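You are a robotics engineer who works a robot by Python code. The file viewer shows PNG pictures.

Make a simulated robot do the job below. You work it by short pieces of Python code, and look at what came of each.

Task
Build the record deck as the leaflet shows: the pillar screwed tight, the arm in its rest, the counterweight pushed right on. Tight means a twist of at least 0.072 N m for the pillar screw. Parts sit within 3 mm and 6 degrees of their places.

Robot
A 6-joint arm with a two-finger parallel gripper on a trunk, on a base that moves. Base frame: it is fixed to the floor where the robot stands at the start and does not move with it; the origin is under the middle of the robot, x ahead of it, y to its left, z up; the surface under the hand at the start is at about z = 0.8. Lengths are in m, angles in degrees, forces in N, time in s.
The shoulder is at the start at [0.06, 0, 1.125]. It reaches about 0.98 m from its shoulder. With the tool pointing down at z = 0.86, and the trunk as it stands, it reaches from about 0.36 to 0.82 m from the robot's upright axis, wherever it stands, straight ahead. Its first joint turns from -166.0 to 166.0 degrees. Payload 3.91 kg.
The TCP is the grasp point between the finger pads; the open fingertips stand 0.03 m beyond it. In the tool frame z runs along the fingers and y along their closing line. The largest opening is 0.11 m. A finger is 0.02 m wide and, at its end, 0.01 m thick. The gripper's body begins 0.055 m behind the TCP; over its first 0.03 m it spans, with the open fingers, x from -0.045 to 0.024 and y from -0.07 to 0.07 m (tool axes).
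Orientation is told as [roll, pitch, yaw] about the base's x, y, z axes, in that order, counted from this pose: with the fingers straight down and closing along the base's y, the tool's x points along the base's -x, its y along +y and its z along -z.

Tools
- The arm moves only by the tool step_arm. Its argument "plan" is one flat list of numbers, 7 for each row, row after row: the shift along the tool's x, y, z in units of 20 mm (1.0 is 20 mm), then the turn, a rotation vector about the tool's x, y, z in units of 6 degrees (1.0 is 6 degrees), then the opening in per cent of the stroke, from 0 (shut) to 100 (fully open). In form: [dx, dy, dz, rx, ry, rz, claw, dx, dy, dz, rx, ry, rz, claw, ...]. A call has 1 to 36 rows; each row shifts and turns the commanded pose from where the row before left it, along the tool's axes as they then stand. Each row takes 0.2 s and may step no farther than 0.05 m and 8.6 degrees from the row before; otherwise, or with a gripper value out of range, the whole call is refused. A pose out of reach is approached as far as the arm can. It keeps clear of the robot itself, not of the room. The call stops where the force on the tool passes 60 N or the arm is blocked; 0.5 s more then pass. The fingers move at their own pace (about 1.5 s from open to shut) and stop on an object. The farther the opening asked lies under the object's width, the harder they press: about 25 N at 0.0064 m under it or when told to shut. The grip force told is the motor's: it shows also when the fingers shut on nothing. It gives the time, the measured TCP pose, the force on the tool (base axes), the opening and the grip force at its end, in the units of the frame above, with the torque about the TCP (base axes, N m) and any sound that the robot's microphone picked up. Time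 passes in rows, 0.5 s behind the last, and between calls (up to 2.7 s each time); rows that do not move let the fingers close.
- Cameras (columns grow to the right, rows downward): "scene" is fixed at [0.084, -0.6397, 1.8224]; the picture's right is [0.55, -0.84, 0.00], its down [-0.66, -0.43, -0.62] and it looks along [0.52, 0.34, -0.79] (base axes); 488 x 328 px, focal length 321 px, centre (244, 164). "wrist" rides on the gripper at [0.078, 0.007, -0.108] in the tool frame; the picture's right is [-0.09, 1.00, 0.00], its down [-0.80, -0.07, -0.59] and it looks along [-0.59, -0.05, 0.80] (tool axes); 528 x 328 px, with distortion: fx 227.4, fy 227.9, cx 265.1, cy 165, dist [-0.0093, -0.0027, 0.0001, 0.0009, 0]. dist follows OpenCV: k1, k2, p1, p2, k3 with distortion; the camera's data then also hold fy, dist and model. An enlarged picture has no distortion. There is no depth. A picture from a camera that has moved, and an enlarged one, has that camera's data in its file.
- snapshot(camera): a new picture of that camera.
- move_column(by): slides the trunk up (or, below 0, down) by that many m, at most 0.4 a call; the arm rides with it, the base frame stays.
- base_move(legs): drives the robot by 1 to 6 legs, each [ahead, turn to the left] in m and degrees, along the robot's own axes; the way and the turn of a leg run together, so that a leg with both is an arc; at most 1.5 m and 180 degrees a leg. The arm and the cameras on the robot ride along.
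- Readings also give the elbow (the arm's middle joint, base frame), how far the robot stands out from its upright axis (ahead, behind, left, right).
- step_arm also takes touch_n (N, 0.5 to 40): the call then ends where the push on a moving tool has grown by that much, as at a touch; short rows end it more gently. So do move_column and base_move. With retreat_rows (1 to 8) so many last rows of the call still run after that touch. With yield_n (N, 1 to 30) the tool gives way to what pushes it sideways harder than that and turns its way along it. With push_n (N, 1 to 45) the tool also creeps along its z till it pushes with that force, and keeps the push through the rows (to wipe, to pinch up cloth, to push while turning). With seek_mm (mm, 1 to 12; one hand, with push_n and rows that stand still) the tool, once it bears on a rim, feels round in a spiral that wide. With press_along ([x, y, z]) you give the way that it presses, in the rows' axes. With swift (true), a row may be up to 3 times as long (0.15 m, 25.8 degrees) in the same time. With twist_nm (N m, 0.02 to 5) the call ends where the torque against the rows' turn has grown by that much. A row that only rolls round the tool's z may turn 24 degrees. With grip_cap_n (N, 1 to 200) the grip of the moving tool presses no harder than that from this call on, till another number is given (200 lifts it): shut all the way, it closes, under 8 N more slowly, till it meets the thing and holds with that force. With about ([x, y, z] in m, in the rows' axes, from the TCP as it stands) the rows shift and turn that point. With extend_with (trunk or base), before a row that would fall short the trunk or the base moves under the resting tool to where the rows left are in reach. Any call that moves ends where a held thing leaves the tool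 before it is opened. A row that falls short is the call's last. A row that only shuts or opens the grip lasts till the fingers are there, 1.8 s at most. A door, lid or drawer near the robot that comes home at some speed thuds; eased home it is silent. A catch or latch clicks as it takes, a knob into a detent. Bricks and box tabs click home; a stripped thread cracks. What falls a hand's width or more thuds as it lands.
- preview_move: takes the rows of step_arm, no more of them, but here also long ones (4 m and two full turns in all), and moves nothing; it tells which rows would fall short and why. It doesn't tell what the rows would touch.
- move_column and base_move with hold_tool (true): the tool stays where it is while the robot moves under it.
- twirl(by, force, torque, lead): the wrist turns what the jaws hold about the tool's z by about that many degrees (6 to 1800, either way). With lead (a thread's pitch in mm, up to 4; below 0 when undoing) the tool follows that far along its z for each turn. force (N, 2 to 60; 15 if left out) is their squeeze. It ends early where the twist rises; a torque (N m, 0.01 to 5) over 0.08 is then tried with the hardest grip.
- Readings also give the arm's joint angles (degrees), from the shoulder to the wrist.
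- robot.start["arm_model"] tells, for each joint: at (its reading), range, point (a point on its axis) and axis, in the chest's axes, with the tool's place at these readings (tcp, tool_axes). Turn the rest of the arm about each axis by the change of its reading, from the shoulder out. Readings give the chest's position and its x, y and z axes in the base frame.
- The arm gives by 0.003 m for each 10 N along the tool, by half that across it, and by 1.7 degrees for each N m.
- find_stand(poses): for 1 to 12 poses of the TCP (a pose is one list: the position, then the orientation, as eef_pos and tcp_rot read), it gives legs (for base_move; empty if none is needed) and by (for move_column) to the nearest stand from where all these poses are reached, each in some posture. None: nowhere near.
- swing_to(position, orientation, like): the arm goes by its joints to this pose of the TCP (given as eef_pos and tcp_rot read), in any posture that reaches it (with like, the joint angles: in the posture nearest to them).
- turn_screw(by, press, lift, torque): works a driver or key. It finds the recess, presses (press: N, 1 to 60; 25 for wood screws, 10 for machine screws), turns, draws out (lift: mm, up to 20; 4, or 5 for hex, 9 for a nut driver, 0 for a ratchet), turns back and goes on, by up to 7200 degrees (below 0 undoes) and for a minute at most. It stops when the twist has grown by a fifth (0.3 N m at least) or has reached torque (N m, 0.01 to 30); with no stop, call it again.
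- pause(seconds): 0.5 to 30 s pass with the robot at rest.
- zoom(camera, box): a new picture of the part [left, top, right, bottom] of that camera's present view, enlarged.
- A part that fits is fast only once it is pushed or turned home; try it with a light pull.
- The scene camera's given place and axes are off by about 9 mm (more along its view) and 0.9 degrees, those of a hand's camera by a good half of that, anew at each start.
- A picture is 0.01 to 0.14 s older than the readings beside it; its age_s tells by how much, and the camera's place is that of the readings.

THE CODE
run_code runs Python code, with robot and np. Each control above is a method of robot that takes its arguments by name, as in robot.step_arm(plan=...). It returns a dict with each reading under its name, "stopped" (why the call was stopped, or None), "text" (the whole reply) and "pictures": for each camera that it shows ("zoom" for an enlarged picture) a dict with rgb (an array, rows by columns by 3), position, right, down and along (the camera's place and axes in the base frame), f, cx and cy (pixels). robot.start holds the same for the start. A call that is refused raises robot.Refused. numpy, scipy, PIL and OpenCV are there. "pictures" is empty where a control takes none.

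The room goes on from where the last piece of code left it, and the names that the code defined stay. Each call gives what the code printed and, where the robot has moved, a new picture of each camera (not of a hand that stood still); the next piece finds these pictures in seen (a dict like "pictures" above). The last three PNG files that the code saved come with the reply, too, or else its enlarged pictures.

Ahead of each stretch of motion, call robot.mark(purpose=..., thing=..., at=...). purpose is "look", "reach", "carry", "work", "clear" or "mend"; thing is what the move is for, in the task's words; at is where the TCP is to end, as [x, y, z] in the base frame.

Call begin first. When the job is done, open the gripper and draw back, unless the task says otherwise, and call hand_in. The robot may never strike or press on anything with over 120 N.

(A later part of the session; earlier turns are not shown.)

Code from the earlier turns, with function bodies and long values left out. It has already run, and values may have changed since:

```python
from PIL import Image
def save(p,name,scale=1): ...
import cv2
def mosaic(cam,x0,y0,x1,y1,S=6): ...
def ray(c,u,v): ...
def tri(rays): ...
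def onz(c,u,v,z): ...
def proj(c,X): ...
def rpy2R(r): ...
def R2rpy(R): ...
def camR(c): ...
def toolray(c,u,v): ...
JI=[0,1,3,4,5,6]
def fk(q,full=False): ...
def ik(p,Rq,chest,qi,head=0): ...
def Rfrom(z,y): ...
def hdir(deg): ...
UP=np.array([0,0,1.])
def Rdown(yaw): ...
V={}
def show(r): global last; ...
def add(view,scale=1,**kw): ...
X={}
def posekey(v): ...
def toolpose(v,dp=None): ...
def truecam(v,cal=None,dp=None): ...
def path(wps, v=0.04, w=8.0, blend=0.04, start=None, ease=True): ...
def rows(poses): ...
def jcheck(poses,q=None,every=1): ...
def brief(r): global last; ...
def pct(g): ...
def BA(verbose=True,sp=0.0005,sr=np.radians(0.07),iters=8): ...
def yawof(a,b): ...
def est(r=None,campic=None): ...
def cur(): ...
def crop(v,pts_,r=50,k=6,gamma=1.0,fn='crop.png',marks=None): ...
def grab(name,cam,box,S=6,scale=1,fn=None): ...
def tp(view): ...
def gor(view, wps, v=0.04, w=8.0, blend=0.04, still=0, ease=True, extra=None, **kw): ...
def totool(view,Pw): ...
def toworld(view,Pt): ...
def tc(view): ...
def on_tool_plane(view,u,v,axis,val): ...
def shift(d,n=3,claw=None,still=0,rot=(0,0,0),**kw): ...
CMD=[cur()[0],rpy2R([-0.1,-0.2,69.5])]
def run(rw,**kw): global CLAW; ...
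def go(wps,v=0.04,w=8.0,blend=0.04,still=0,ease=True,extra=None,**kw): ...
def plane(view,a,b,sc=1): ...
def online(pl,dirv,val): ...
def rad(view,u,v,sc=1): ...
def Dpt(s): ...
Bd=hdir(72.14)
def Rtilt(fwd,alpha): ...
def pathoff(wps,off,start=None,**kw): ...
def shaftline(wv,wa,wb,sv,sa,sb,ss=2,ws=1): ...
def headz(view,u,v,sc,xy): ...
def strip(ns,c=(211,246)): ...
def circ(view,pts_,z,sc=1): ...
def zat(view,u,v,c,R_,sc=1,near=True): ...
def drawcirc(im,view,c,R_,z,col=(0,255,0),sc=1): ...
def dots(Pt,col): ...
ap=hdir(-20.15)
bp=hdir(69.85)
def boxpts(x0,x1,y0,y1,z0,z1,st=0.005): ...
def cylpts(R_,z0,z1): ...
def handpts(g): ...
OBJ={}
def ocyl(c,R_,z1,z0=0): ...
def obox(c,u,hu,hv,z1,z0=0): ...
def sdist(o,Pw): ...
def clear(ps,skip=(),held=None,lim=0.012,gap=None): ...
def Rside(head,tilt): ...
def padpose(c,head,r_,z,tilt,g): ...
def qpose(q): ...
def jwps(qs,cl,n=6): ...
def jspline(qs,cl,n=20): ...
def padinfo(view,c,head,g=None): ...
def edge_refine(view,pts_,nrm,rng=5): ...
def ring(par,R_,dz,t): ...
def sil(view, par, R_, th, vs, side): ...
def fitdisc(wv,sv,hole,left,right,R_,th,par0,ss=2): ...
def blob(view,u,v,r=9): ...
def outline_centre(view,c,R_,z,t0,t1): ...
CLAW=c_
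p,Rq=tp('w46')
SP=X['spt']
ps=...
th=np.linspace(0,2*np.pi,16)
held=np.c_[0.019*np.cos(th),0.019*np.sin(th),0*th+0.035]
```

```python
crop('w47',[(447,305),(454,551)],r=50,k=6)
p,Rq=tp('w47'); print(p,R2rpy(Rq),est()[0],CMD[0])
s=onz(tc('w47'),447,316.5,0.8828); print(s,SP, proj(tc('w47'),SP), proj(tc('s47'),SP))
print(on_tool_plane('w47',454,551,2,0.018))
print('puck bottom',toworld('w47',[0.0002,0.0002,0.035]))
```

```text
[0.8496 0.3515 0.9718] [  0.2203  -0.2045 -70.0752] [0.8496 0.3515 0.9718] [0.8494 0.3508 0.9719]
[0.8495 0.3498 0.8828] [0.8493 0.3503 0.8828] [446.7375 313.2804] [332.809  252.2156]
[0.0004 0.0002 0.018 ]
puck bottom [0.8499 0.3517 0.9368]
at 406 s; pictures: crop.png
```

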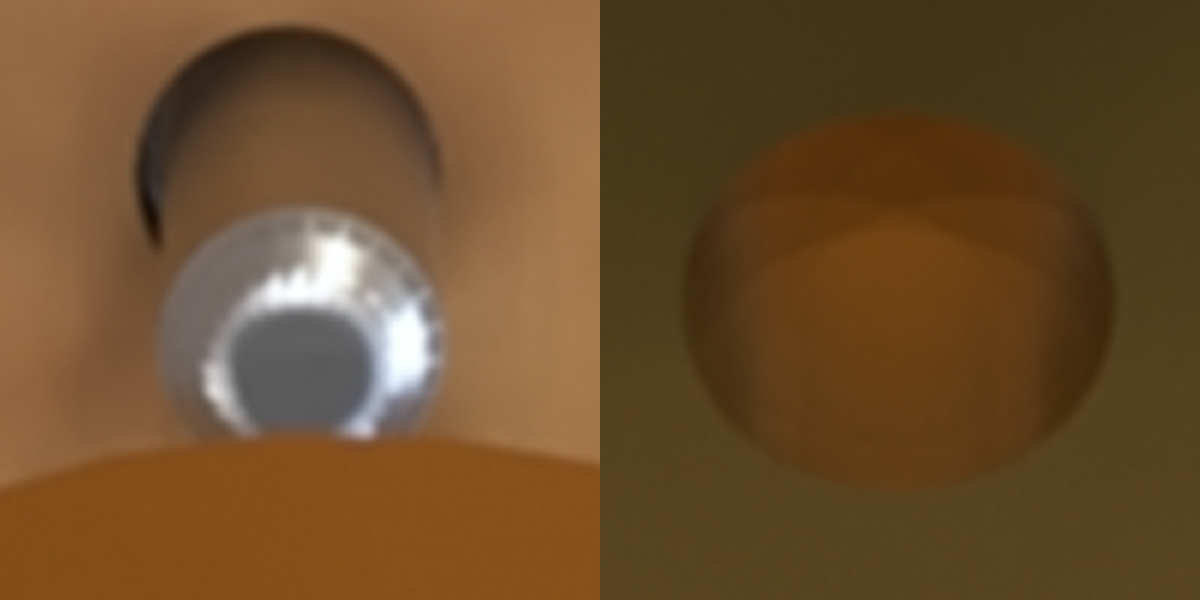

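```python
Rt=CMD[1]
tgt=np.r_[CMD[0][:2]+np.array([-0.0004,-0.0014]),0.9215]
r=go([(tgt,None,None)],v=0.025)
p,Rq=est(); pb=p+Rq@np.array([0.0003,0.0002,0.035]); print('puck bottom',pb, (pb[:2]-[0.8494,0.3500])*1e3)
```

```text
time_s: 406.9 | eef_pos: [0.8521, 0.3494, 0.9205] | tcp_rot: [0.2, -0.2, -70.1] | wrist_force: [0.2, -0.1, -1.0] | ft_torque: [0.01, 0.0, -0.01] | finger_gap: 0.0373 | grip_force: 25.1 | joint angles: [-30.8, 57.9, 0.0, 66.7, -0.3, 55.1, 101.0] | joints allow a turn about the tool's z of: [70.0, -270.0]
   meas-cmd mm [ 1.8  0.3 -0.7] deg [-0.07 -0.26 -0.05]
puck bottom [0.8511 0.3499 0.8858] [ 1.7263 -0.0647]
at 407 s; pictures: scene, wrist
```

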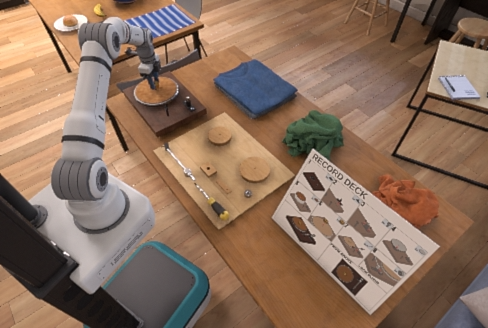

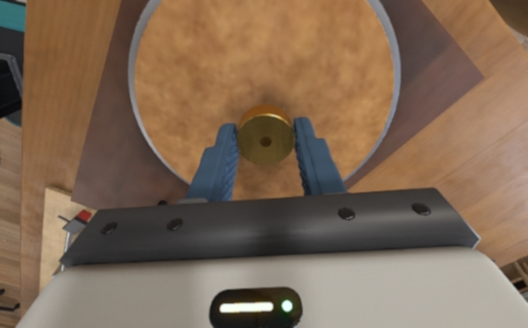

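```python
grab('w48','wrist',(115,0,415,205),S=4)
grab('s48','scene',(130,60,190,115))
p,Rq=tp('w48'); print(p,R2rpy(Rq)); print(toworld('w48',[0.0003,0.0002,0.035]))
# homography check with mat texture
def rect(v,z,c,half=0.045,res=0.0002):
    g=np.arange(-half,half,res); xx,yy=np.meshgrid(g,g); P=np.stack([c[0]+xx,c[1]+yy,0*xx+z],-1); uv=proj(tc(v),P).astype(np.float32)-0.5
    return cv2.remap(V[v]['rgb'],uv[...,0],uv[...,1],cv2.INTER_LINEAR)
a=rect('w47',0.869,SP[:2],0.08);b=rect('w48',0.869,SP[:2],0.08)
Image.fromarray(np.hstack([a,b])).save('rect.png')
```

```text
[0.8509 0.3496 0.9208] [  0.2606  -0.1922 -70.0647]
[0.8511 0.3499 0.8858]
at 407 s; pictures: w48.png, s48.png, rect.png
```

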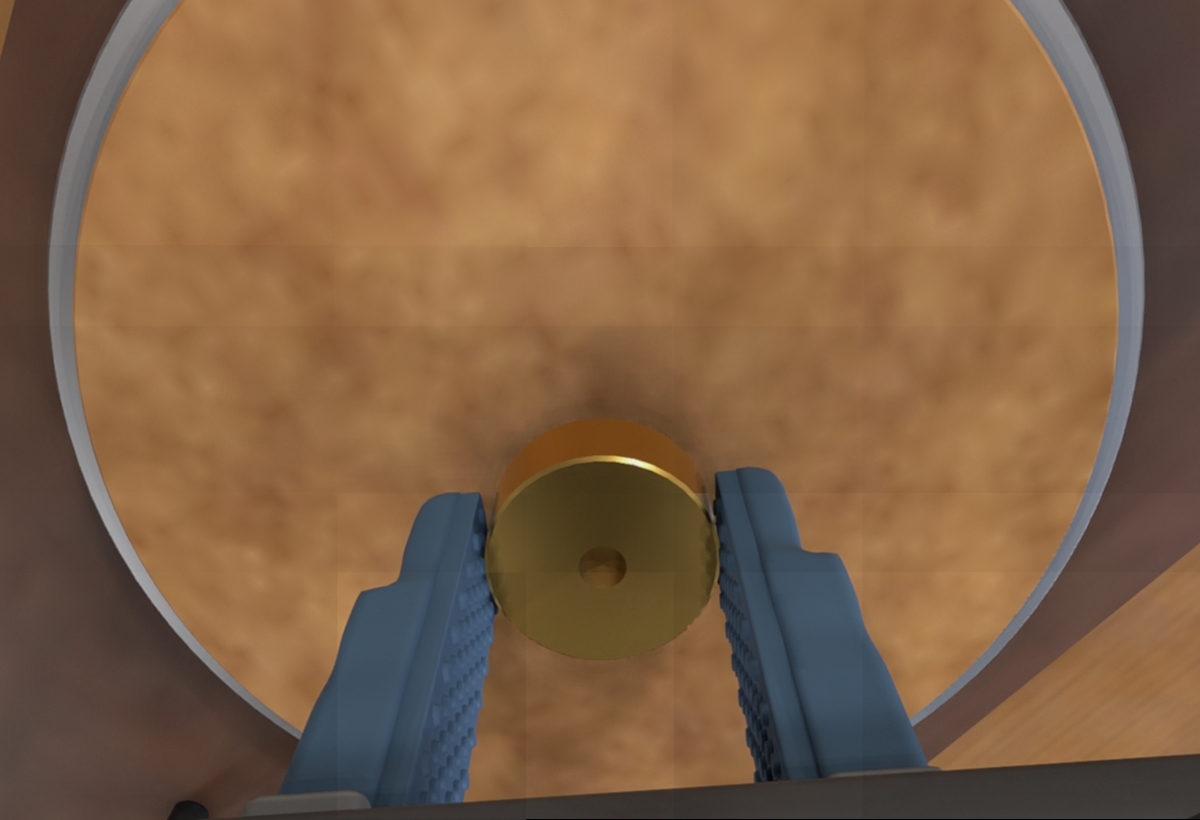

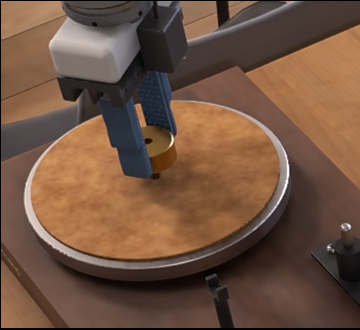

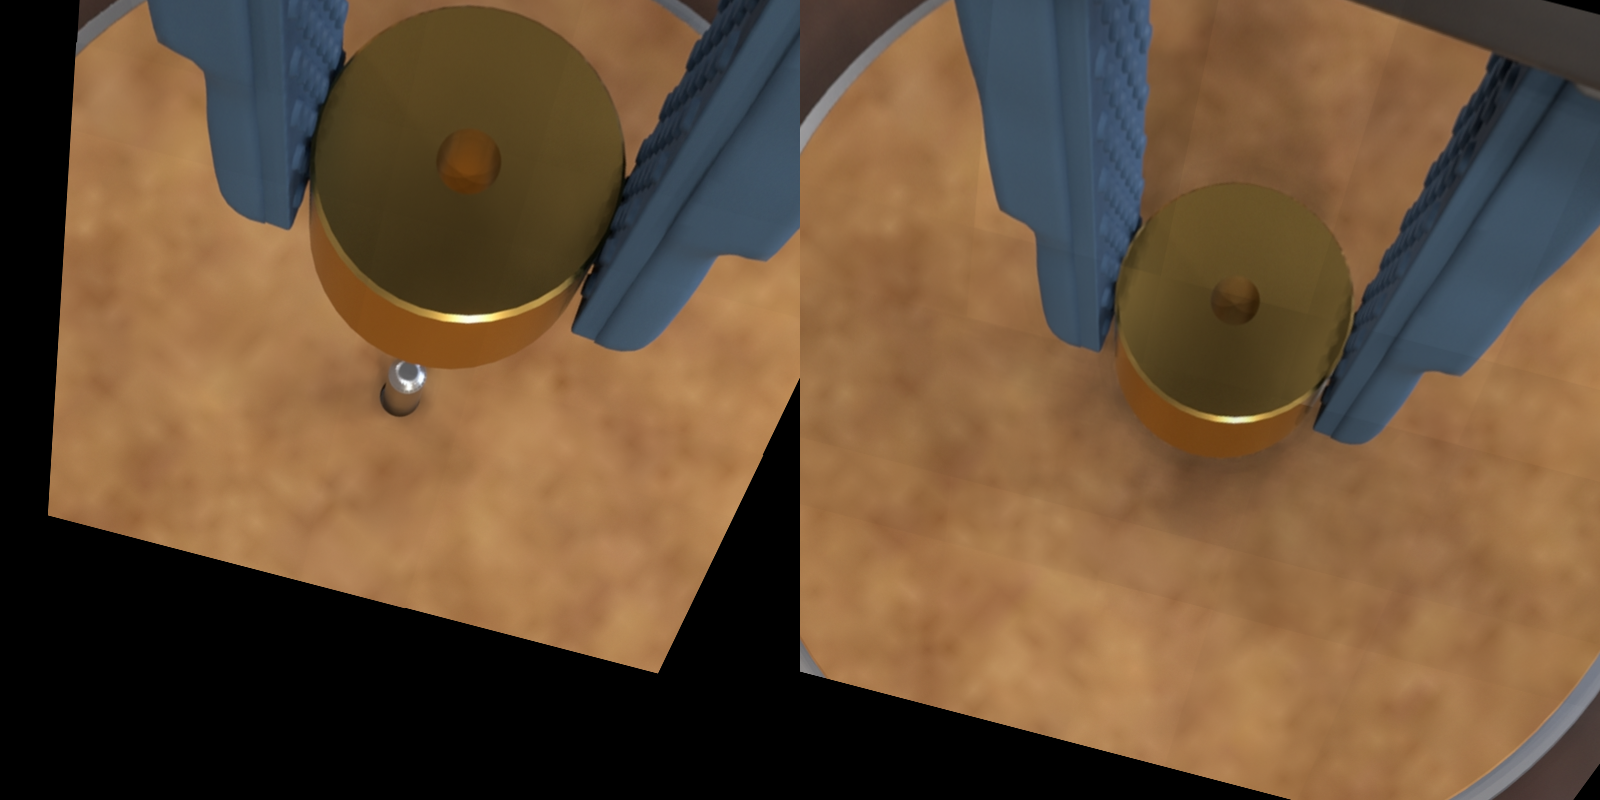

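```python
def hp(im):
    g=im.astype(np.float32).sum(2); return np.log(cv2.GaussianBlur(g,(0,0),2)+5)-np.log(cv2.GaussianBlur(g,(0,0),14)+5)
A_,B_=hp(a),hp(b)
for (u,v) in [(160,300),(160,420),(270,490),(480,540),(620,520),(700,470)]:
    t=A_[v-45:v+45,u-45:u+45]; w=B_[v-65:v+65,u-65:u+65]; m=cv2.matchTemplate(w,t,cv2.TM_CCOEFF_NORMED); _,mx,_,loc=cv2.minMaxLoc(m); print((u,v),round(mx,2),(np.array(loc)-20)*0.2)
```

```text
(160, 300) 0.89 [ 0.6 -0.4]
(160, 420) 0.97 [ 0.6 -0.4]
(270, 490) 0.94 [ 1.  -0.2]
(480, 540) 0.91 [ 1.  -0.2]
(620, 520) 0.96 [ 1.  -0.2]
(700, 470) 0.14 [2.4 0.6]
at 407 s; pictures: none, as the robot has not moved
```

```python
p0=CMD[0].copy(); print(p0)
r=go([(p0+[-0.0008,-0.0004,-0.002],None,None),(np.r_[p0[:2]+[-0.0008,-0.0004],0.9015],None,None)],v=0.003,blend=0.0005,ease=False,touch_n=4)
```

```text
[0.8498 0.3495 0.9212]
time_s: 408.4 | eef_pos: [0.8491, 0.3497, 0.9151] | tcp_rot: [0.2, -0.2, -70.1] | wrist_force: [-0.8, -0.1, -1.3] | ft_torque: [0.02, 0.02, -0.01] | finger_gap: 0.0373 | grip_force: 25.1 | joint angles: [-30.8, 58.4, 0.0, 66.8, -0.3, 54.5, 101.0] | joints allow a turn about the tool's z of: [70.0, -270.0] | stopped in row 5: the force on the tool changed by as much as was asked; the commanded pose now lies on the row's line, as far along as the tool got
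   meas-cmd mm [0.3 0.6 7.5] deg [-0.05 -0.2  -0.04]
at 408 s; pictures: scene, wrist
```

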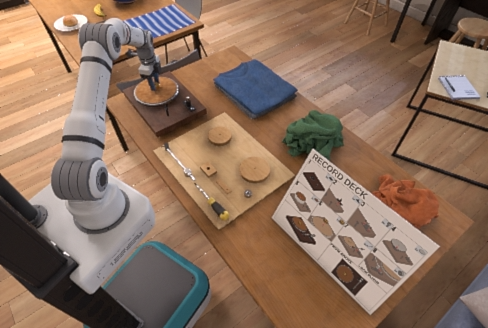

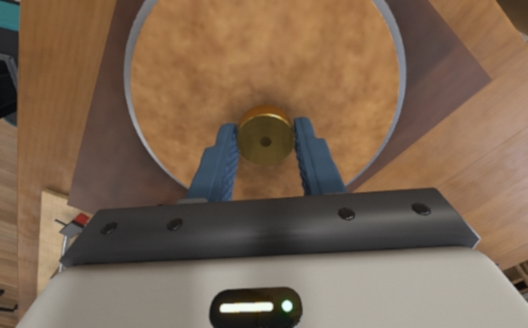

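```python
grab('w49','wrist',(115,0,415,205),S=4)
p,Rq=tp('w49'); pb=toworld('w49',[0.0003,0.0002,0.035]); print(pb)
def matoff(v):
    B_=hp(rect(v,0.869,SP[:2],0.08)); o=[]
    for (u,v_) in [(160,300),(160,420),(270,490),(480,540),(620,520)]:
        t=A_[v_-45:v_+45,u-45:u+45]; w=B_[v_-65:v_+65,u-65:u+65]; m=cv2.matchTemplate(w,t,cv2.TM_CCOEFF_NORMED); _,mx,_,loc=cv2.minMaxLoc(m); print((u,v_),round(mx,2),(np.array(loc)-20)*0.2); o.append((np.array(loc)-20)*0.0002)
    return np.mean(o,0)
o=matoff('w49'); print((pb[:2]-o-[0.8495,0.3498])*1e3)
print(on_tool_plane('w49',602.5,567,2,0.018),on_tool_plane('w48',602.5,567,2,0.018))
crop('w49',[(602,540)],r=140,k=3)
```

```text
[0.8495 0.35   0.8797]
(160, 300) 0.85 [-0.6 -0.2]
(160, 420) 0.96 [-0.6 -0.2]
(270, 490) 0.95 [-0.4  0. ]
(480, 540) 0.94 [-0.2  0. ]
(620, 520) 0.97 [0. 0.]
[0.3792 0.2832]
[0.0004 0.0001 0.018 ] [0.0004 0.0001 0.018 ]
at 408 s; pictures: w49.png, crop.png
```

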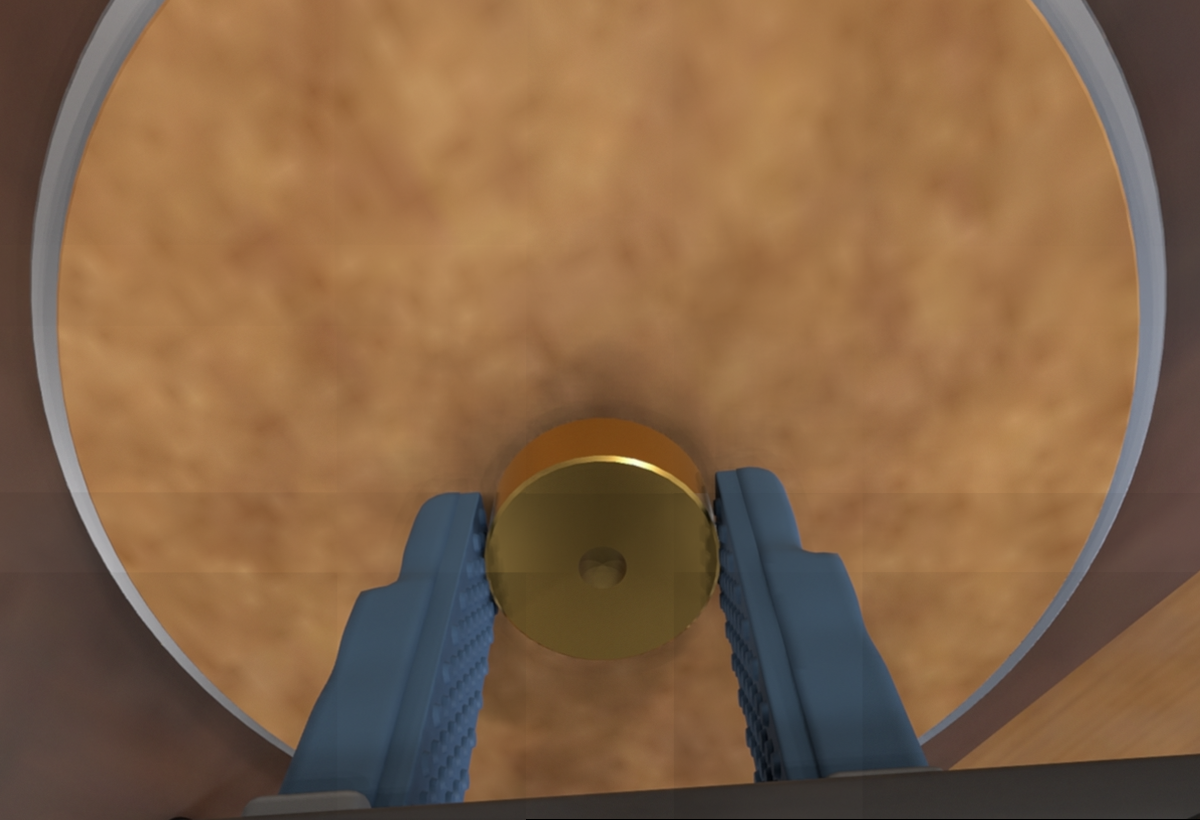

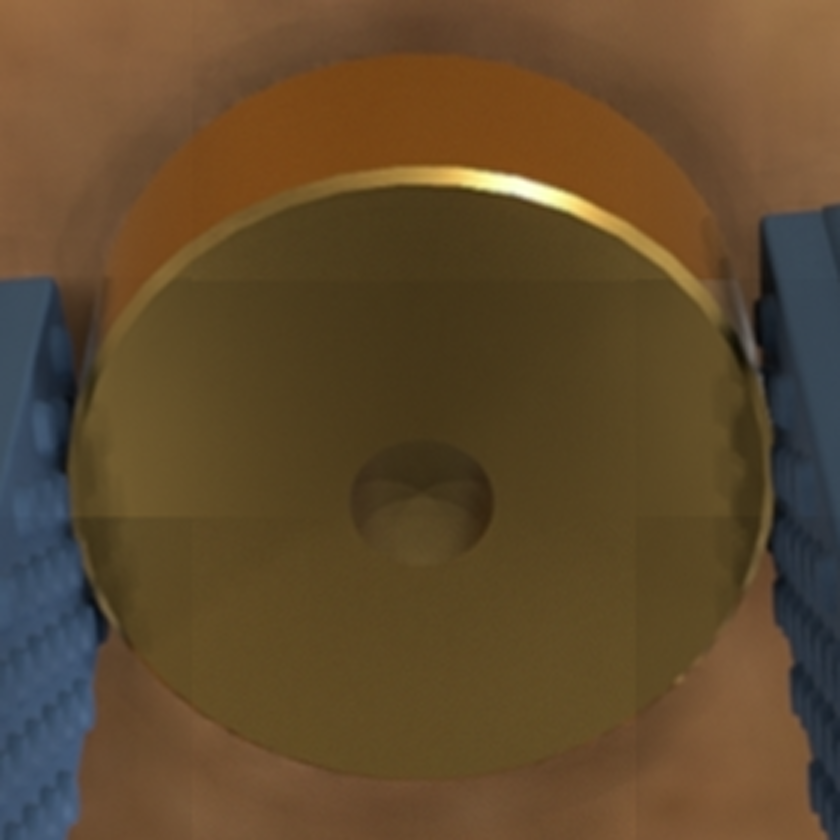

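```python
p0=CMD[0].copy(); print(p0)
r=go([(np.r_[p0[:2]+[-0.0003,-0.0002],0.9005],None,None)],v=0.0025,ease=False,touch_n=7)
```

```text
[0.8492 0.3497 0.9147]
time_s: 410.3 | eef_pos: [0.8498, 0.3492, 0.9045] | tcp_rot: [0.4, -0.1, -70.1] | wrist_force: [1.5, 1.6, -1.1] | ft_torque: [0.06, -0.03, 0.0] | finger_gap: 0.0373 | grip_force: 24.5 | joint angles: [-30.8, 59.1, 0.0, 67.1, -0.2, 53.4, 101.0] | joints allow a turn about the tool's z of: [70.0, -270.0] | stopped in row 6: the force on the tool changed by as much as was asked; the commanded pose now lies on the row's line, as far along as the tool got
   meas-cmd mm [ 0.2 -0.1  3.9] deg [ 0.1  -0.26 -0.06]
at 410 s; pictures: scene, wrist
```

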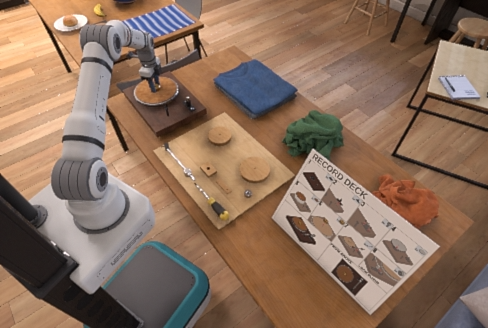

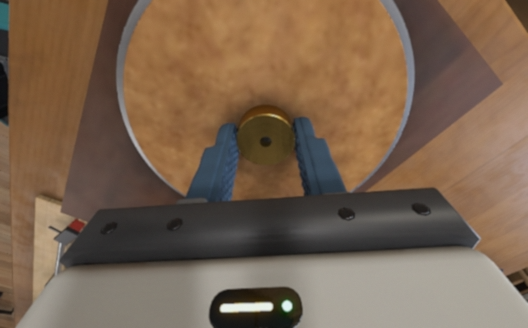

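```python
grab('lf','scene',(280,185,420,315),scale=1.5)
grab('s50','scene',(155,135,260,230),scale=1.5)
grab('w50','wrist',(190,70,340,205))
```

```text
at 410 s; pictures: lf.png, s50.png, w50.png
```

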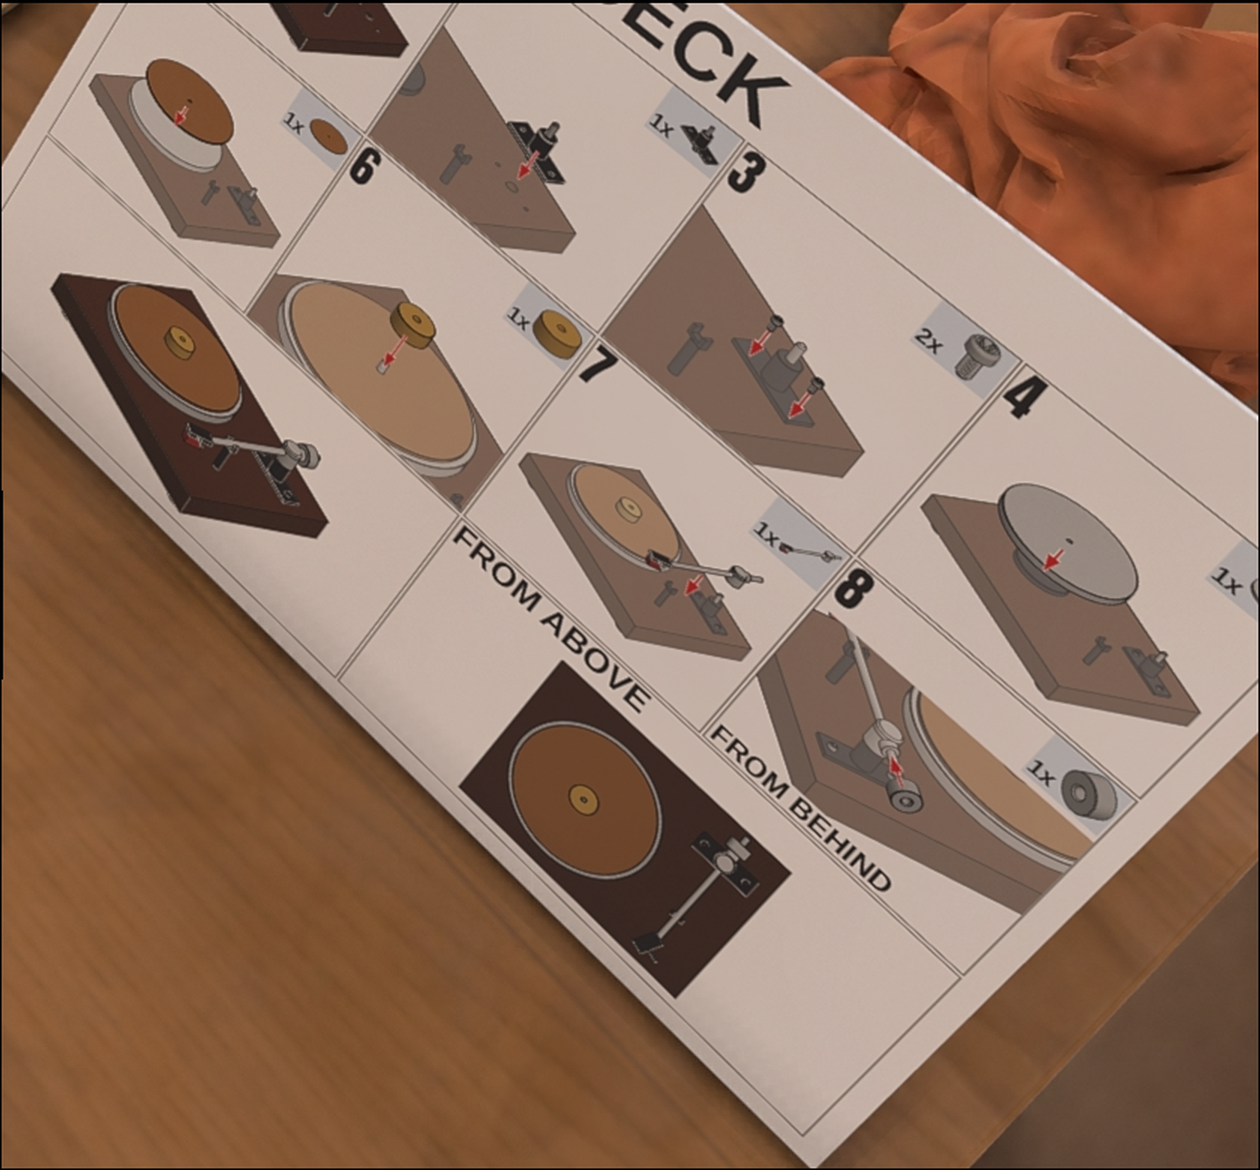

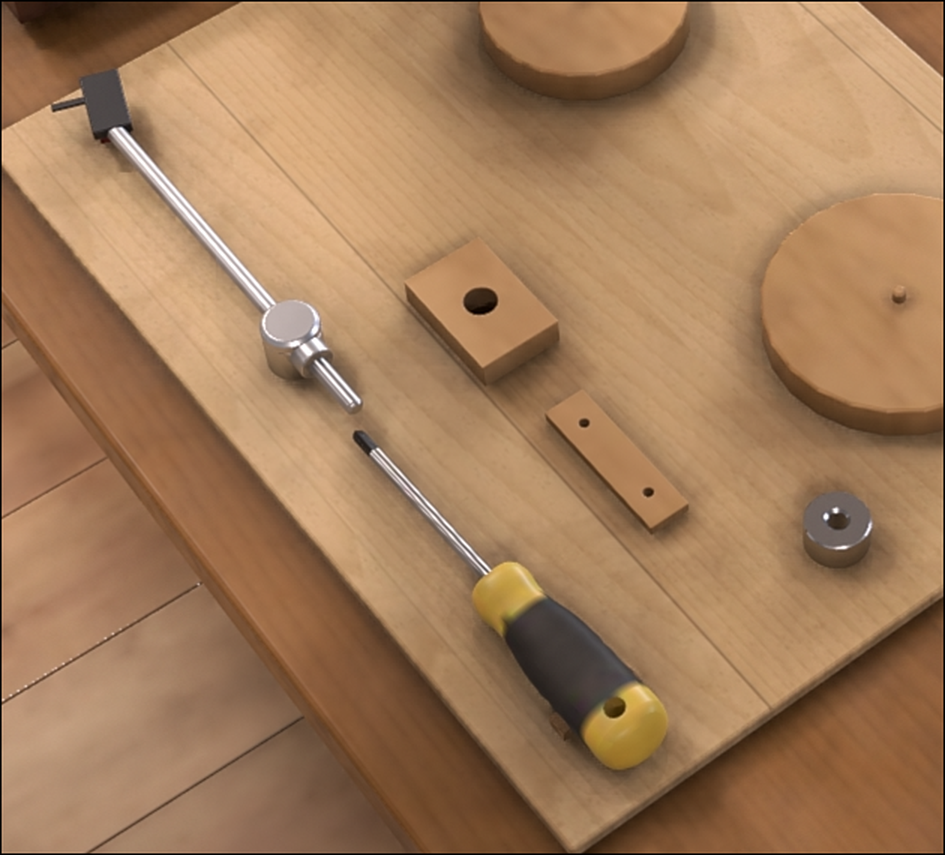

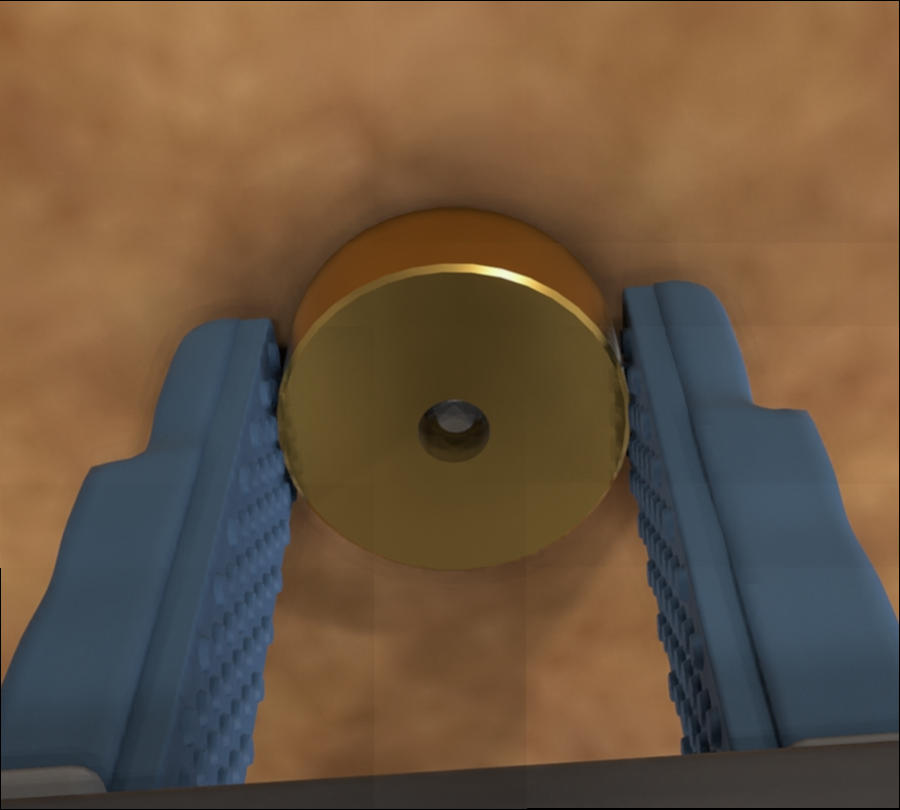

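```python
print(onz(tc('s50'),291.5/1.5,321.5/1.5,0.8332), X['hub'])
print(onz(tc('s50'),117/1.5,131/1.5,0.825), onz(tc('s50'),268/1.5,305/1.5,0.825), onz(tc('s50'),356/1.5,406/1.5,0.825), X['stub'])
t1=onz(tc('s50'),117/1.5,131/1.5,0.825); t0=onz(tc('s50'),356/1.5,406/1.5,0.825); print(np.degrees(np.arctan2(*(t1-t0)[1::-1])))
OBJ['puck']=('c',SP[:2].copy(),0.019,0.869,0.886)
H=X['hub']
p0=CMD[0].copy()
wps=[(p0+[0,0,0.055],None,46),(np.r_[H[:2],0.955]+[0.03,0.05,0],Rdown(-104),42),(np.r_[H[:2],0.895],Rdown(-107.8),40)]
CL=CLAW; CLAW=46
ps=path(wps,v=0.045,w=8,blend=0.05,start=tuple(CMD)); CLAW=CL
Q=jcheck(ps); print(len(ps)); clear(ps,lim=0.02)
ps2=path([(np.r_[H[:2],0.841],None,40)],start=ps[-1][:2]); jcheck(ps2,Q[-1][:6]); clear([(a,b,40) for a,b,c in ps2],lim=0.02)
```

```text
[ 0.5828 -0.0462  0.8332] [ 0.582  -0.0459  0.833 ]
[0.6277 0.0934 0.825 ] [ 0.5884 -0.0272  0.825 ] [ 0.5673 -0.0924  0.825 ] [ 0.5672 -0.0927  0.8245]
71.98874395483077
q min [-30.9  21.6  66.7  -0.2   9.9  99.8   0. ] max [  7.9  59.3 141.5  -0.   57.  108.3   0. ] maxstep [ 4.9  4.9 10.1  0.   5.4  2.4  0. ] end [  7.9  28.5 141.5  -0.    9.9  99.8   0. ]
16
clearances: {('f+', 'puck'): (5.9, 0), ('f+', 'platter'): (9.5, 0), ('f+', 'mat'): (5.5, 0), ('f-', 'puck'): (6.7, 0), ('f-', 'platter'): (9.3, 0), ('f-', 'mat'): (5.3, 0)}
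q min [  7.9  28.5 140.1  -0.2   1.5  99.8   0. ] max [  7.9  38.3 141.5  -0.    9.9 100.1   0. ] maxstep [0.  3.3 0.5 0.1 2.9 0.1 0. ] end [  7.9  38.3 140.1  -0.2   1.5 100.1   0. ]
clearances: {('f+', 'hub'): (10.1, 2.5), ('f-', 'hub'): (10.1, 2.5), ('f+', 'tube'): (18.0, 2.5), ('f-', 'tube'): (18.0, 2.5), ('f+', 'table'): (10.0, 4), ('f+', 'board'): (3.7, 4), ('f-', 'table'): (10.0, 4), ('f-', 'board'): (3.7, 4)}
at 410 s; pictures: none, as the robot has not moved
```

```python
print([ (j['range']) for j in robot.start['arm_model']['joints']] if 'joints' in robot.start['arm_model'] else robot.start['arm_model'])
PP=X['Ppin']; CW=X['cw']
zpl=-UP*np.cos(np.radians(35))+ap*np.sin(np.radians(35)); Rpl=Rtilt(-ap,125) if False else Rfrom(zpl,bp)
print(R2rpy(Rpl),Rpl[:,0])
Rcw=Rtilt(Bd,35); print(R2rpy(Rcw),Rcw[:,0],Rcw[:,1])
for dz in (0,-0.06,-0.1,-0.14):
    ch=np.array(last['chest position'])+[0,0,dz]; print(dz)
    for nm,p,Rq,q0 in (('hub',np.r_[H[:2],0.841],Rdown(-107.8),[8,30,140,0,10,100]),('pin',np.r_[PP[:2],0.912],Rdown(-20.15),[-15,45,90,0,45,35]),('cw',np.r_[CW[:2],0.816]-Rcw[:,2]*0.022,Rcw,[45,50,110,-90,60,0]),('cw2',np.r_[CW[:2],0.816]-Rcw[:,2]*0.022,Rcw,[45,50,110,90,60,0]),('place',np.r_[PP[:2],0.896]+ap*0.05-zpl*0.022,Rpl,[-15,45,90,0,15,35])):
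        q,e=ik(p,Rq,ch,np.array(q0,float),0); print('  ',nm,np.round(q,1),np.round(e,3))
```

```text
{'at': [6.85, 16.02, 0.0, 117.02, 0.0, 46.96, -6.85], 'range': [[-164.0, 164.0], [-84.0, 118.0], [0.0, 0.0], [2.0, 147.0], [-164.0, 164.0], [-115.0, 115.0], [-172.0, 172.0]], 'point': [[0.0599, 0.0, -0.1598], [0.0599, 0.0, 0.0002], [0.0927, -0.004, 0.1155], [0.2055, -0.0175, 0.3742], [0.3171, -0.0309, 0.321], [0.4997, -0.0529, 0.1493], [0.4997, -0.0529, 0.0793]], 'axis': [[0.0001, 0.0, -1.0], [0.1193, 0.9929, 0.0], [0.0, 0.0, 0.0], [0.1193, 0.9929, 0.0], [0.7257, -0.0872, -0.6824], [0.1193, 0.9929, 0.0], [0.0001, 0.0, -1.0]], 'slides': [False, False, False, False, False, False, False], 'tcp': [0.4997, -0.0528, -0.0557], 'tool_axes': [[-1.0, 0.0, -0.0001], [0.0, 1.0, 0.0], [0.0001, 0.0, -1.0]]}
[  0.   -35.   -20.15] [-0.769   0.2822 -0.5736]
[   0.     55.   -107.86] [0.1759 0.5459 0.8192] [ 0.9518 -0.3067  0.    ]
0
Traceback (most recent call last):
  File "code100", line 10, in <module>
    q,e=ik(p,Rq,ch,np.array(q0,float),0); print('  ',nm,np.round(q,1),np.round(e,3))
        ~~^^^^^^^^^^^^^^^^^^^^^^^^^^^^^^
  File "code7", line 29, in ik
    s=least_squares(f,qi,x_scale=30); return s.x,np.linalg.norm(s.fun)
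  File "code7", line 28, in f
    a,b=fk(q); return np.r_[(a-pl)*10,Rot.from_matrix(Rl.T@b).as_rotvec()]
        ~~^^^
  File "code7", line 20, in fk
    Rj=Rot.from_rotvec(AX[j]/np.linalg.norm(AX[j])*np.radians(q[k]-q0[j])).as_matrix()
                                                                   ~~^^^
IndexError: list index out of range
at 410 s; pictures: none, as the robot has not moved
```

```python
q0=np.array(robot.start['arm_model']['at'],float)
pe,Re=est(); print(pe, fk(np.array(last['joint angles'])[JI])[0]+last['chest position'])
for dz in (0,-0.06,-0.1,-0.14):
    ch=np.array(last['chest position'])+[0,0,dz]; print(dz)
    for nm,p_,R_,qq in (('hub',np.r_[H[:2],0.841],Rdown(-107.8),[8,30,140,0,10,100]),('pin',np.r_[PP[:2],0.912],Rdown(-20.15),[-15,45,90,0,45,35]),('cw',np.r_[CW[:2],0.816]-Rcw[:,2]*0.022,Rcw,[45,50,110,-90,60,0]),('cw2',np.r_[CW[:2],0.816]-Rcw[:,2]*0.022,Rcw,[45,50,110,90,60,0]),('place',np.r_[PP[:2],0.896]+ap*0.05-zpl*0.022,Rpl,[-15,45,90,0,15,35])):
        q,e=ik(p_,R_,ch,np.array(qq,float),0); print('  ',nm,np.round(q,1),np.round(e,3))
```

```text
[0.8491 0.3494 0.9044] [0.8485 0.3497 0.9047]
0
   hub [  8.   38.4 140.1  -0.2   1.5 100. ] 0.0
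   pin [-15.9  51.1  82.9  -0.   46.   36.1] 0.0
   cw [ 60.   60.5 102.5  41.2  67.2  13.6] 0.0
   cw2 [ 60.   60.5 102.5  41.2  67.2  13.6] 0.0
   place [-20.7  48.   97.2 -73.5  23.  107.5] 0.0
-0.06
   hub [  8.   27.5 141.6  -0.   11.   99.8] 0.0
   pin [-15.9  45.9  82.3  -0.   51.8  36.1] 0.0
   cw [ 60.   52.7 105.9  40.1  70.5  16.7] 0.0
   cw2 [ 60.   52.7 105.9  40.1  70.5  16.7] 0.0
   place [-20.7  41.8  97.5 -61.3  25.3  94.2] 0.0
-0.1
   hub [  8.   20.4 141.6  -0.   18.   99.8] 0.0
   pin [-15.9  42.8  81.2  -0.   56.   36.1] 0.0
   cw [ 60.   47.7 107.4  39.3  73.2  19. ] 0.0
   cw2 [ 60.   47.7 107.4  39.3  73.2  19. ] 0.0
   place [-20.7  38.   96.9 -53.9  27.7  85.9] 0.0
-0.14
   hub [  8.   13.8 140.7  -0.   25.4  99.8] 0.0
   pin [-15.9  40.1  79.3  -0.   60.5  36.1] 0.0
   cw [ 60.   42.8 108.3  38.7  76.3  21.6] 0.0
   cw2 [ 60.   42.8 108.3  38.7  76.3  21.6] 0.0
   place [-20.7  34.6  95.8 -47.5  30.6  78.6] 0.0
at 410 s; pictures: none, as the robot has not moved
```

```python
c=truecam(dict(seen['scene'],cam='scene',pos=last['eef_pos'],rpy=last['tcp_rot'],gap=0.03))
for u,v in ((245/2,222/2),(400/2,455/2),(540/2,652/2)): print('table edge',onz(c,u,v,0.801))
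for z in (0.965,0.95):
    for u,v in ((305/2,408/2),(175/2,560/2),(215/2,345/2)): print('platform',z,onz(c,u,v,z))
print(OBJ['table'])
grab('s51','scene',(30,150,200,310),S=4)
```

```text
table edge [0.7037 0.4435 0.801 ]
table edge [ 0.4306 -0.2218  0.801 ]
table edge [ 0.2933 -0.5842  0.801 ]
platform 0.965 [ 0.3568 -0.1161  0.965 ]
platform 0.965 [ 0.0915 -0.1337  0.965 ]
platform 0.965 [0.3648 0.0919 0.965 ]
platform 0.95 [ 0.3617 -0.1071  0.95  ]
platform 0.95 [ 0.0917 -0.125   0.95  ]
platform 0.95 [0.3698 0.1046 0.95  ]
('b', array([ 0.7676, -0.3349]), array([ 0.9388, -0.3445]), 0.35, 0.72, 0, 0.801)
at 410 s; pictures: s51.png
```

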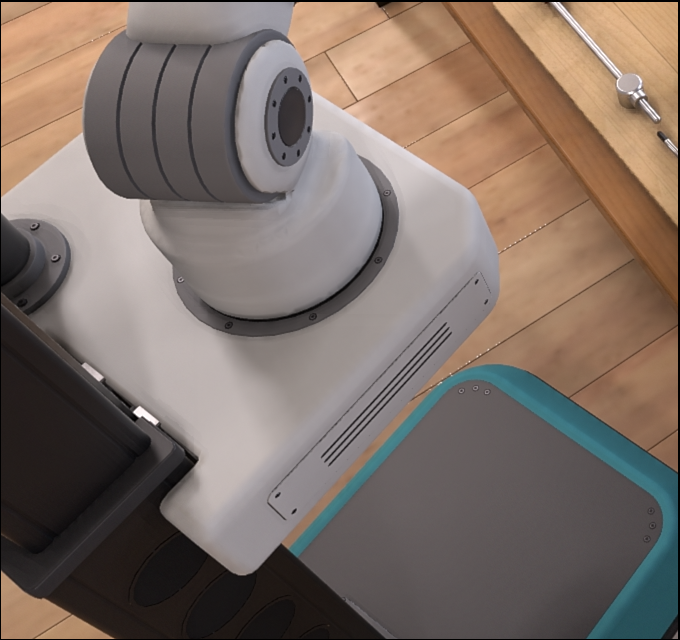

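```python
p0=CMD[0].copy()
robot.mark(purpose="clear",thing="brass puck",at=[float(p0[0]),float(p0[1]),0.96])
r=run([[0]*6+[44]])
robot.mark(purpose="reach",thing="tonearm",at=[float(H[0]),float(H[1]),0.841])
r=go([(p0+[0,0,0.075],None,44),(np.r_[H[:2],0.99],Rdown(-108),40)],v=0.045,w=8,blend=0.05)
r=robot.move_column(by=-0.10); brief(r); CMD[0]=CMD[0]+[0,0,-0.10]; print(est()[0]-CMD[0])
grab('w52','wrist',(190,0,340,205))
grab('s52','scene',(100,45,215,135))
```

```text
time_s: 411.1 | eef_pos: [0.8488, 0.3479, 0.9029] | tcp_rot: [0.3, -0.1, -70.1] | wrist_force: [-0.5, -0.4, -0.3] | mean force: [0.73, 0.85, -0.37] | ft_torque: [0.02, 0.0, -0.01] | finger_gap: 0.0483 | grip_force: 0.0 | joint angles: [-30.7, 59.1, 0.0, 67.3, -0.2, 53.3, 100.9] | joints allow a turn about the tool's z of: [70.0, -270.0]
   meas-cmd mm [-0.7 -1.5 -1.3] deg [ 0.04 -0.13 -0.05]
time_s: 414.6 | eef_pos: [0.5813, -0.0467, 0.9899] | tcp_rot: [0.2, 0.2, -108.1] | wrist_force: [-0.2, -0.2, -0.5] | ft_torque: [-0.01, 0.0, 0.01] | finger_gap: 0.0439 | grip_force: 0.0 | joint angles: [8.2, 12.1, 0.0, 140.8, 0.1, 26.9, 99.8] | joints allow a turn about the tool's z of: [70.0, -270.0]
   meas-cmd mm [-1.4 -0.9  0.2] deg [ 0.08 -0.23 -0.09]
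time_s: 416.5 | eef_pos: [0.5811, -0.0457, 0.8916] | tcp_rot: [0.2, 0.1, -108.1] | wrist_force: [-0.5, 0.8, -0.4] | ft_torque: [-0.03, -0.02, -0.03] | finger_gap: 0.0439 | grip_force: 0.1 | joint angles: [8.1, 12.2, 0.0, 140.8, 0.0, 26.8, 100.0]
[-0.0007  0.0007  0.0015]
at 416 s; pictures: scene, wrist, w52.png, s52.png
```

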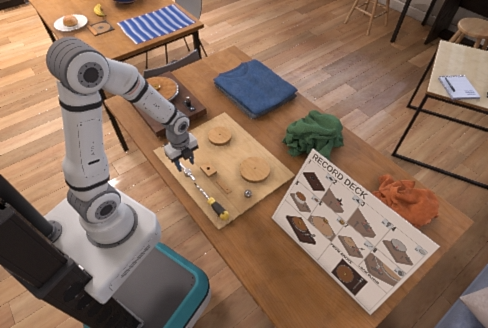

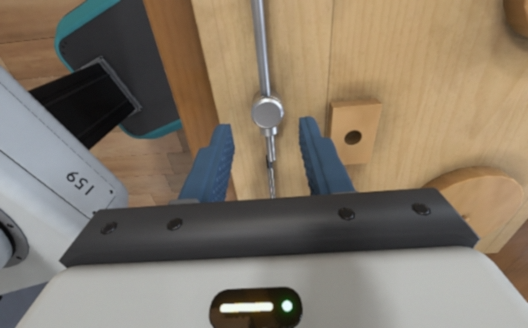

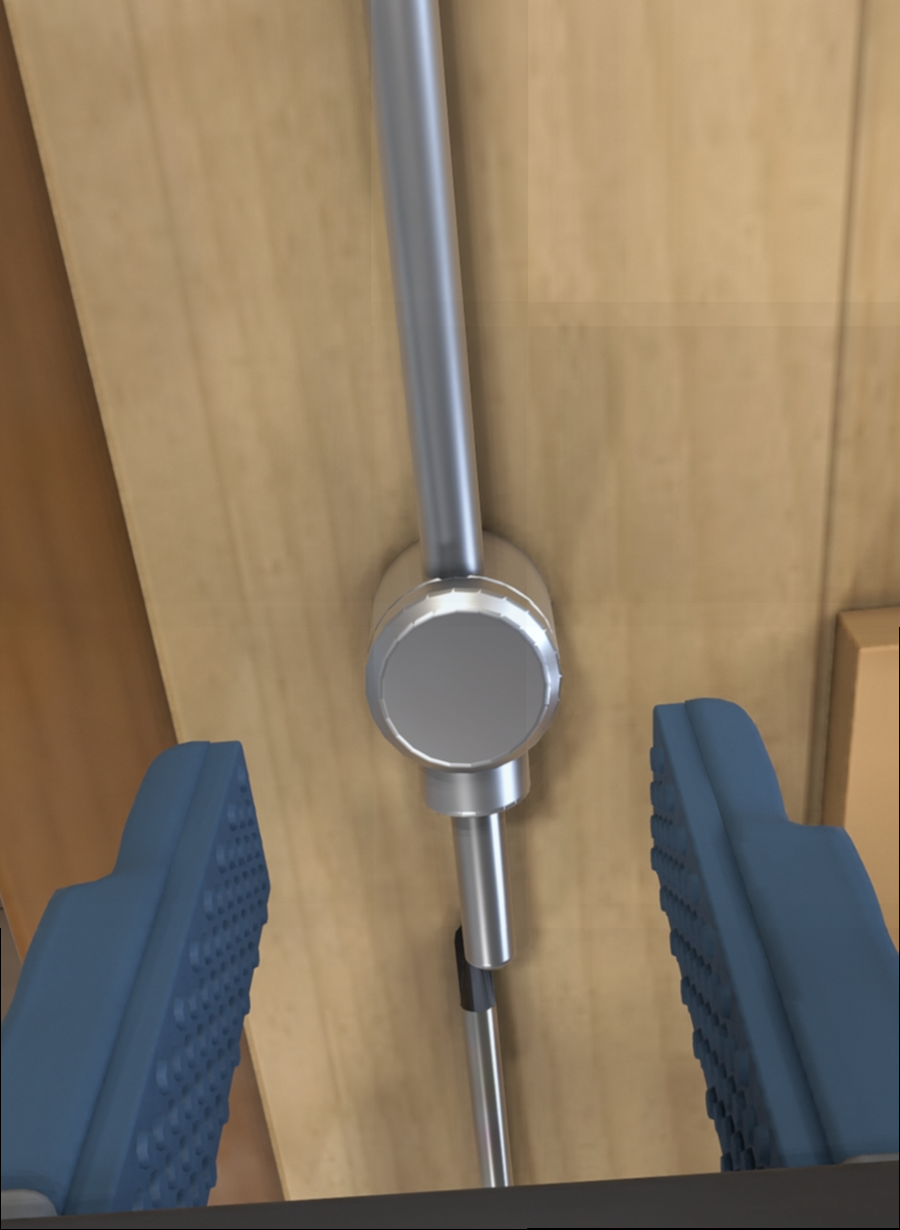

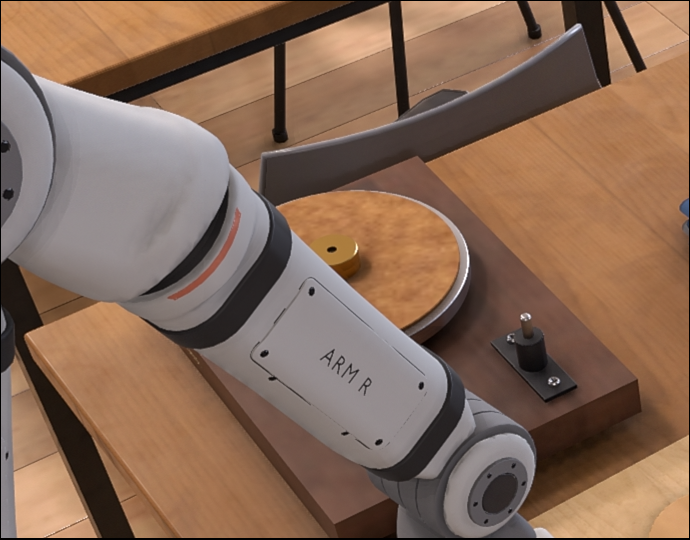

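```python
add('w52',hub=(464,688))
add('s50',1.5,hub=(291.5,321.5))
BA(['hub','stub','Ppin','rest1','rest2','restb','cw'])
H=X['hub']; c=tc('w52'); p,Rq=tp('w52'); print(p,R2rpy(Rq)); print('hub in tool',totool('w52',H)*1e3)
for nm,(u,v),z in (('tubeL0',(370,10),0.825),('tubeR0',(439.5,10),0.825),('tubeL1',(420.5,540),0.825),('tubeR1',(481.5,540),0.825),('hubL',(365,690),0.831),('hubR',(563,678),0.831),('topL',(383,692),H[2]),('topR',(545,684),H[2]),('topF',(462,611),H[2]),('topB',(467,764),H[2]),('baseF',(452,525),0.807),('collL',(426,795),0.825),('collR',(529,787),0.825),('stubL',(453,830),0.825),('stubR',(505,826),0.825),('stubL2',(466,950),0.825),('stubR2',(513,947),0.825),('collend',(478,816),0.830),('stubend',(490,968),0.8275)):
    P=onz(c,u,v,z); d=P-H; print(nm,np.round([d@hdir(72)*1e3,d@hdir(-18)*1e3],1))
```

```text
chi2 234 n 278
scene [-5.793  10.4737 -2.6377] [-0.1163  0.241  -0.1079]
wrist [-2.417   0.6139  0.0856] [-0.111  -0.3784  0.0909] sd [0.21 0.15 0.28] [0.05 0.04 0.04] f [0.0095 0.0298 0.0009]
  big w0 pc1 [-0.8  3.8]
  big w2 sb1 [-3.2  5.8]
  big w31 fRm [-0.2 -5.9]
  big w31 fLm [0.6 6.1]
  big w7b fLp [-4.1 -0.3]
hub [ 0.5824 -0.0458  0.8328] [0.3 0.3 0.4]
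stub [ 0.5672 -0.0926  0.8244] [0.2 0.4 0.3]
Ppin [0.8632 0.1719 0.8937] [0.2 0.2 0.4]
rest1 [0.7623 0.2016 0.8945] [0.3 0.3 0.5]
rest2 [0.7674 0.2154 0.8945] [0.3 0.3 0.5]
restb [0.7649 0.2083 0.8452] [0.3 0.3 0.4]
cw [ 0.572  -0.2664  0.8246] [0.2 0.2 0.4]
[ 0.5806 -0.0458  0.8917] [   0.1905    0.0633 -108.1001]
hub in tool [ 0.5352  1.4766 58.9307]
tubeL0 [72.8 -3.3]
tubeR0 [72.1  3.9]
tubeL1 [17.3 -4. ]
tubeR1 [16.6  3.8]
hubL [  0.2 -13.1]
hubR [-0.6 13.1]
topL [  0.5 -10.6]
topR [-0.4 10.6]
topF [10.5  0.7]
topB [-11.   -0.6]
baseF [13.1 -0.3]
collL [-19.4  -7.1]
collR [-19.5   7.7]
stubL [-25.5  -3.8]
stubR [-25.5   3.9]
stubL2 [-47.1  -3.8]
stubR2 [-47.2   3.6]
collend [-20.7   0.2]
stubend [-49.1  -0.2]
at 416 s; pictures: none, as the robot has not moved
```

```python
print(CMD[0],R2rpy(CMD[1]))
CMD[0]=p.copy()
r=go([(np.r_[H[:2],0.8412],Rdown(-108.1),33)],v=0.02)
grab('w53','wrist',(190,0,340,205))
p,Rq=tp('w53'); print(p,R2rpy(Rq),totool('w53',H)*1e3)
```

```text
[ 0.5815 -0.0463  0.8901] [   0.0384    0.0283 -108.0189]
time_s: 417.9 | eef_pos: [0.5819, -0.0461, 0.8401] | tcp_rot: [0.1, 0.1, -108.1] | wrist_force: [-0.1, -0.7, -0.5] | ft_torque: [0.0, 0.06, -0.02] | finger_gap: 0.0372 | grip_force: 0.0 | joint angles: [8.1, 20.7, 0.0, 141.6, -0.1, 17.5, 100.0] | joints allow a turn about the tool's z of: [70.0, -270.0]
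   meas-cmd mm [-0.3 -0.2 -0.6] deg [ 0.01 -0.17  0.05]
[ 0.5821 -0.046   0.8406] [   0.1566    0.057  -108.0523] [0.3085 0.1487 7.8103]
at 418 s; pictures: scene, wrist, w53.png
```

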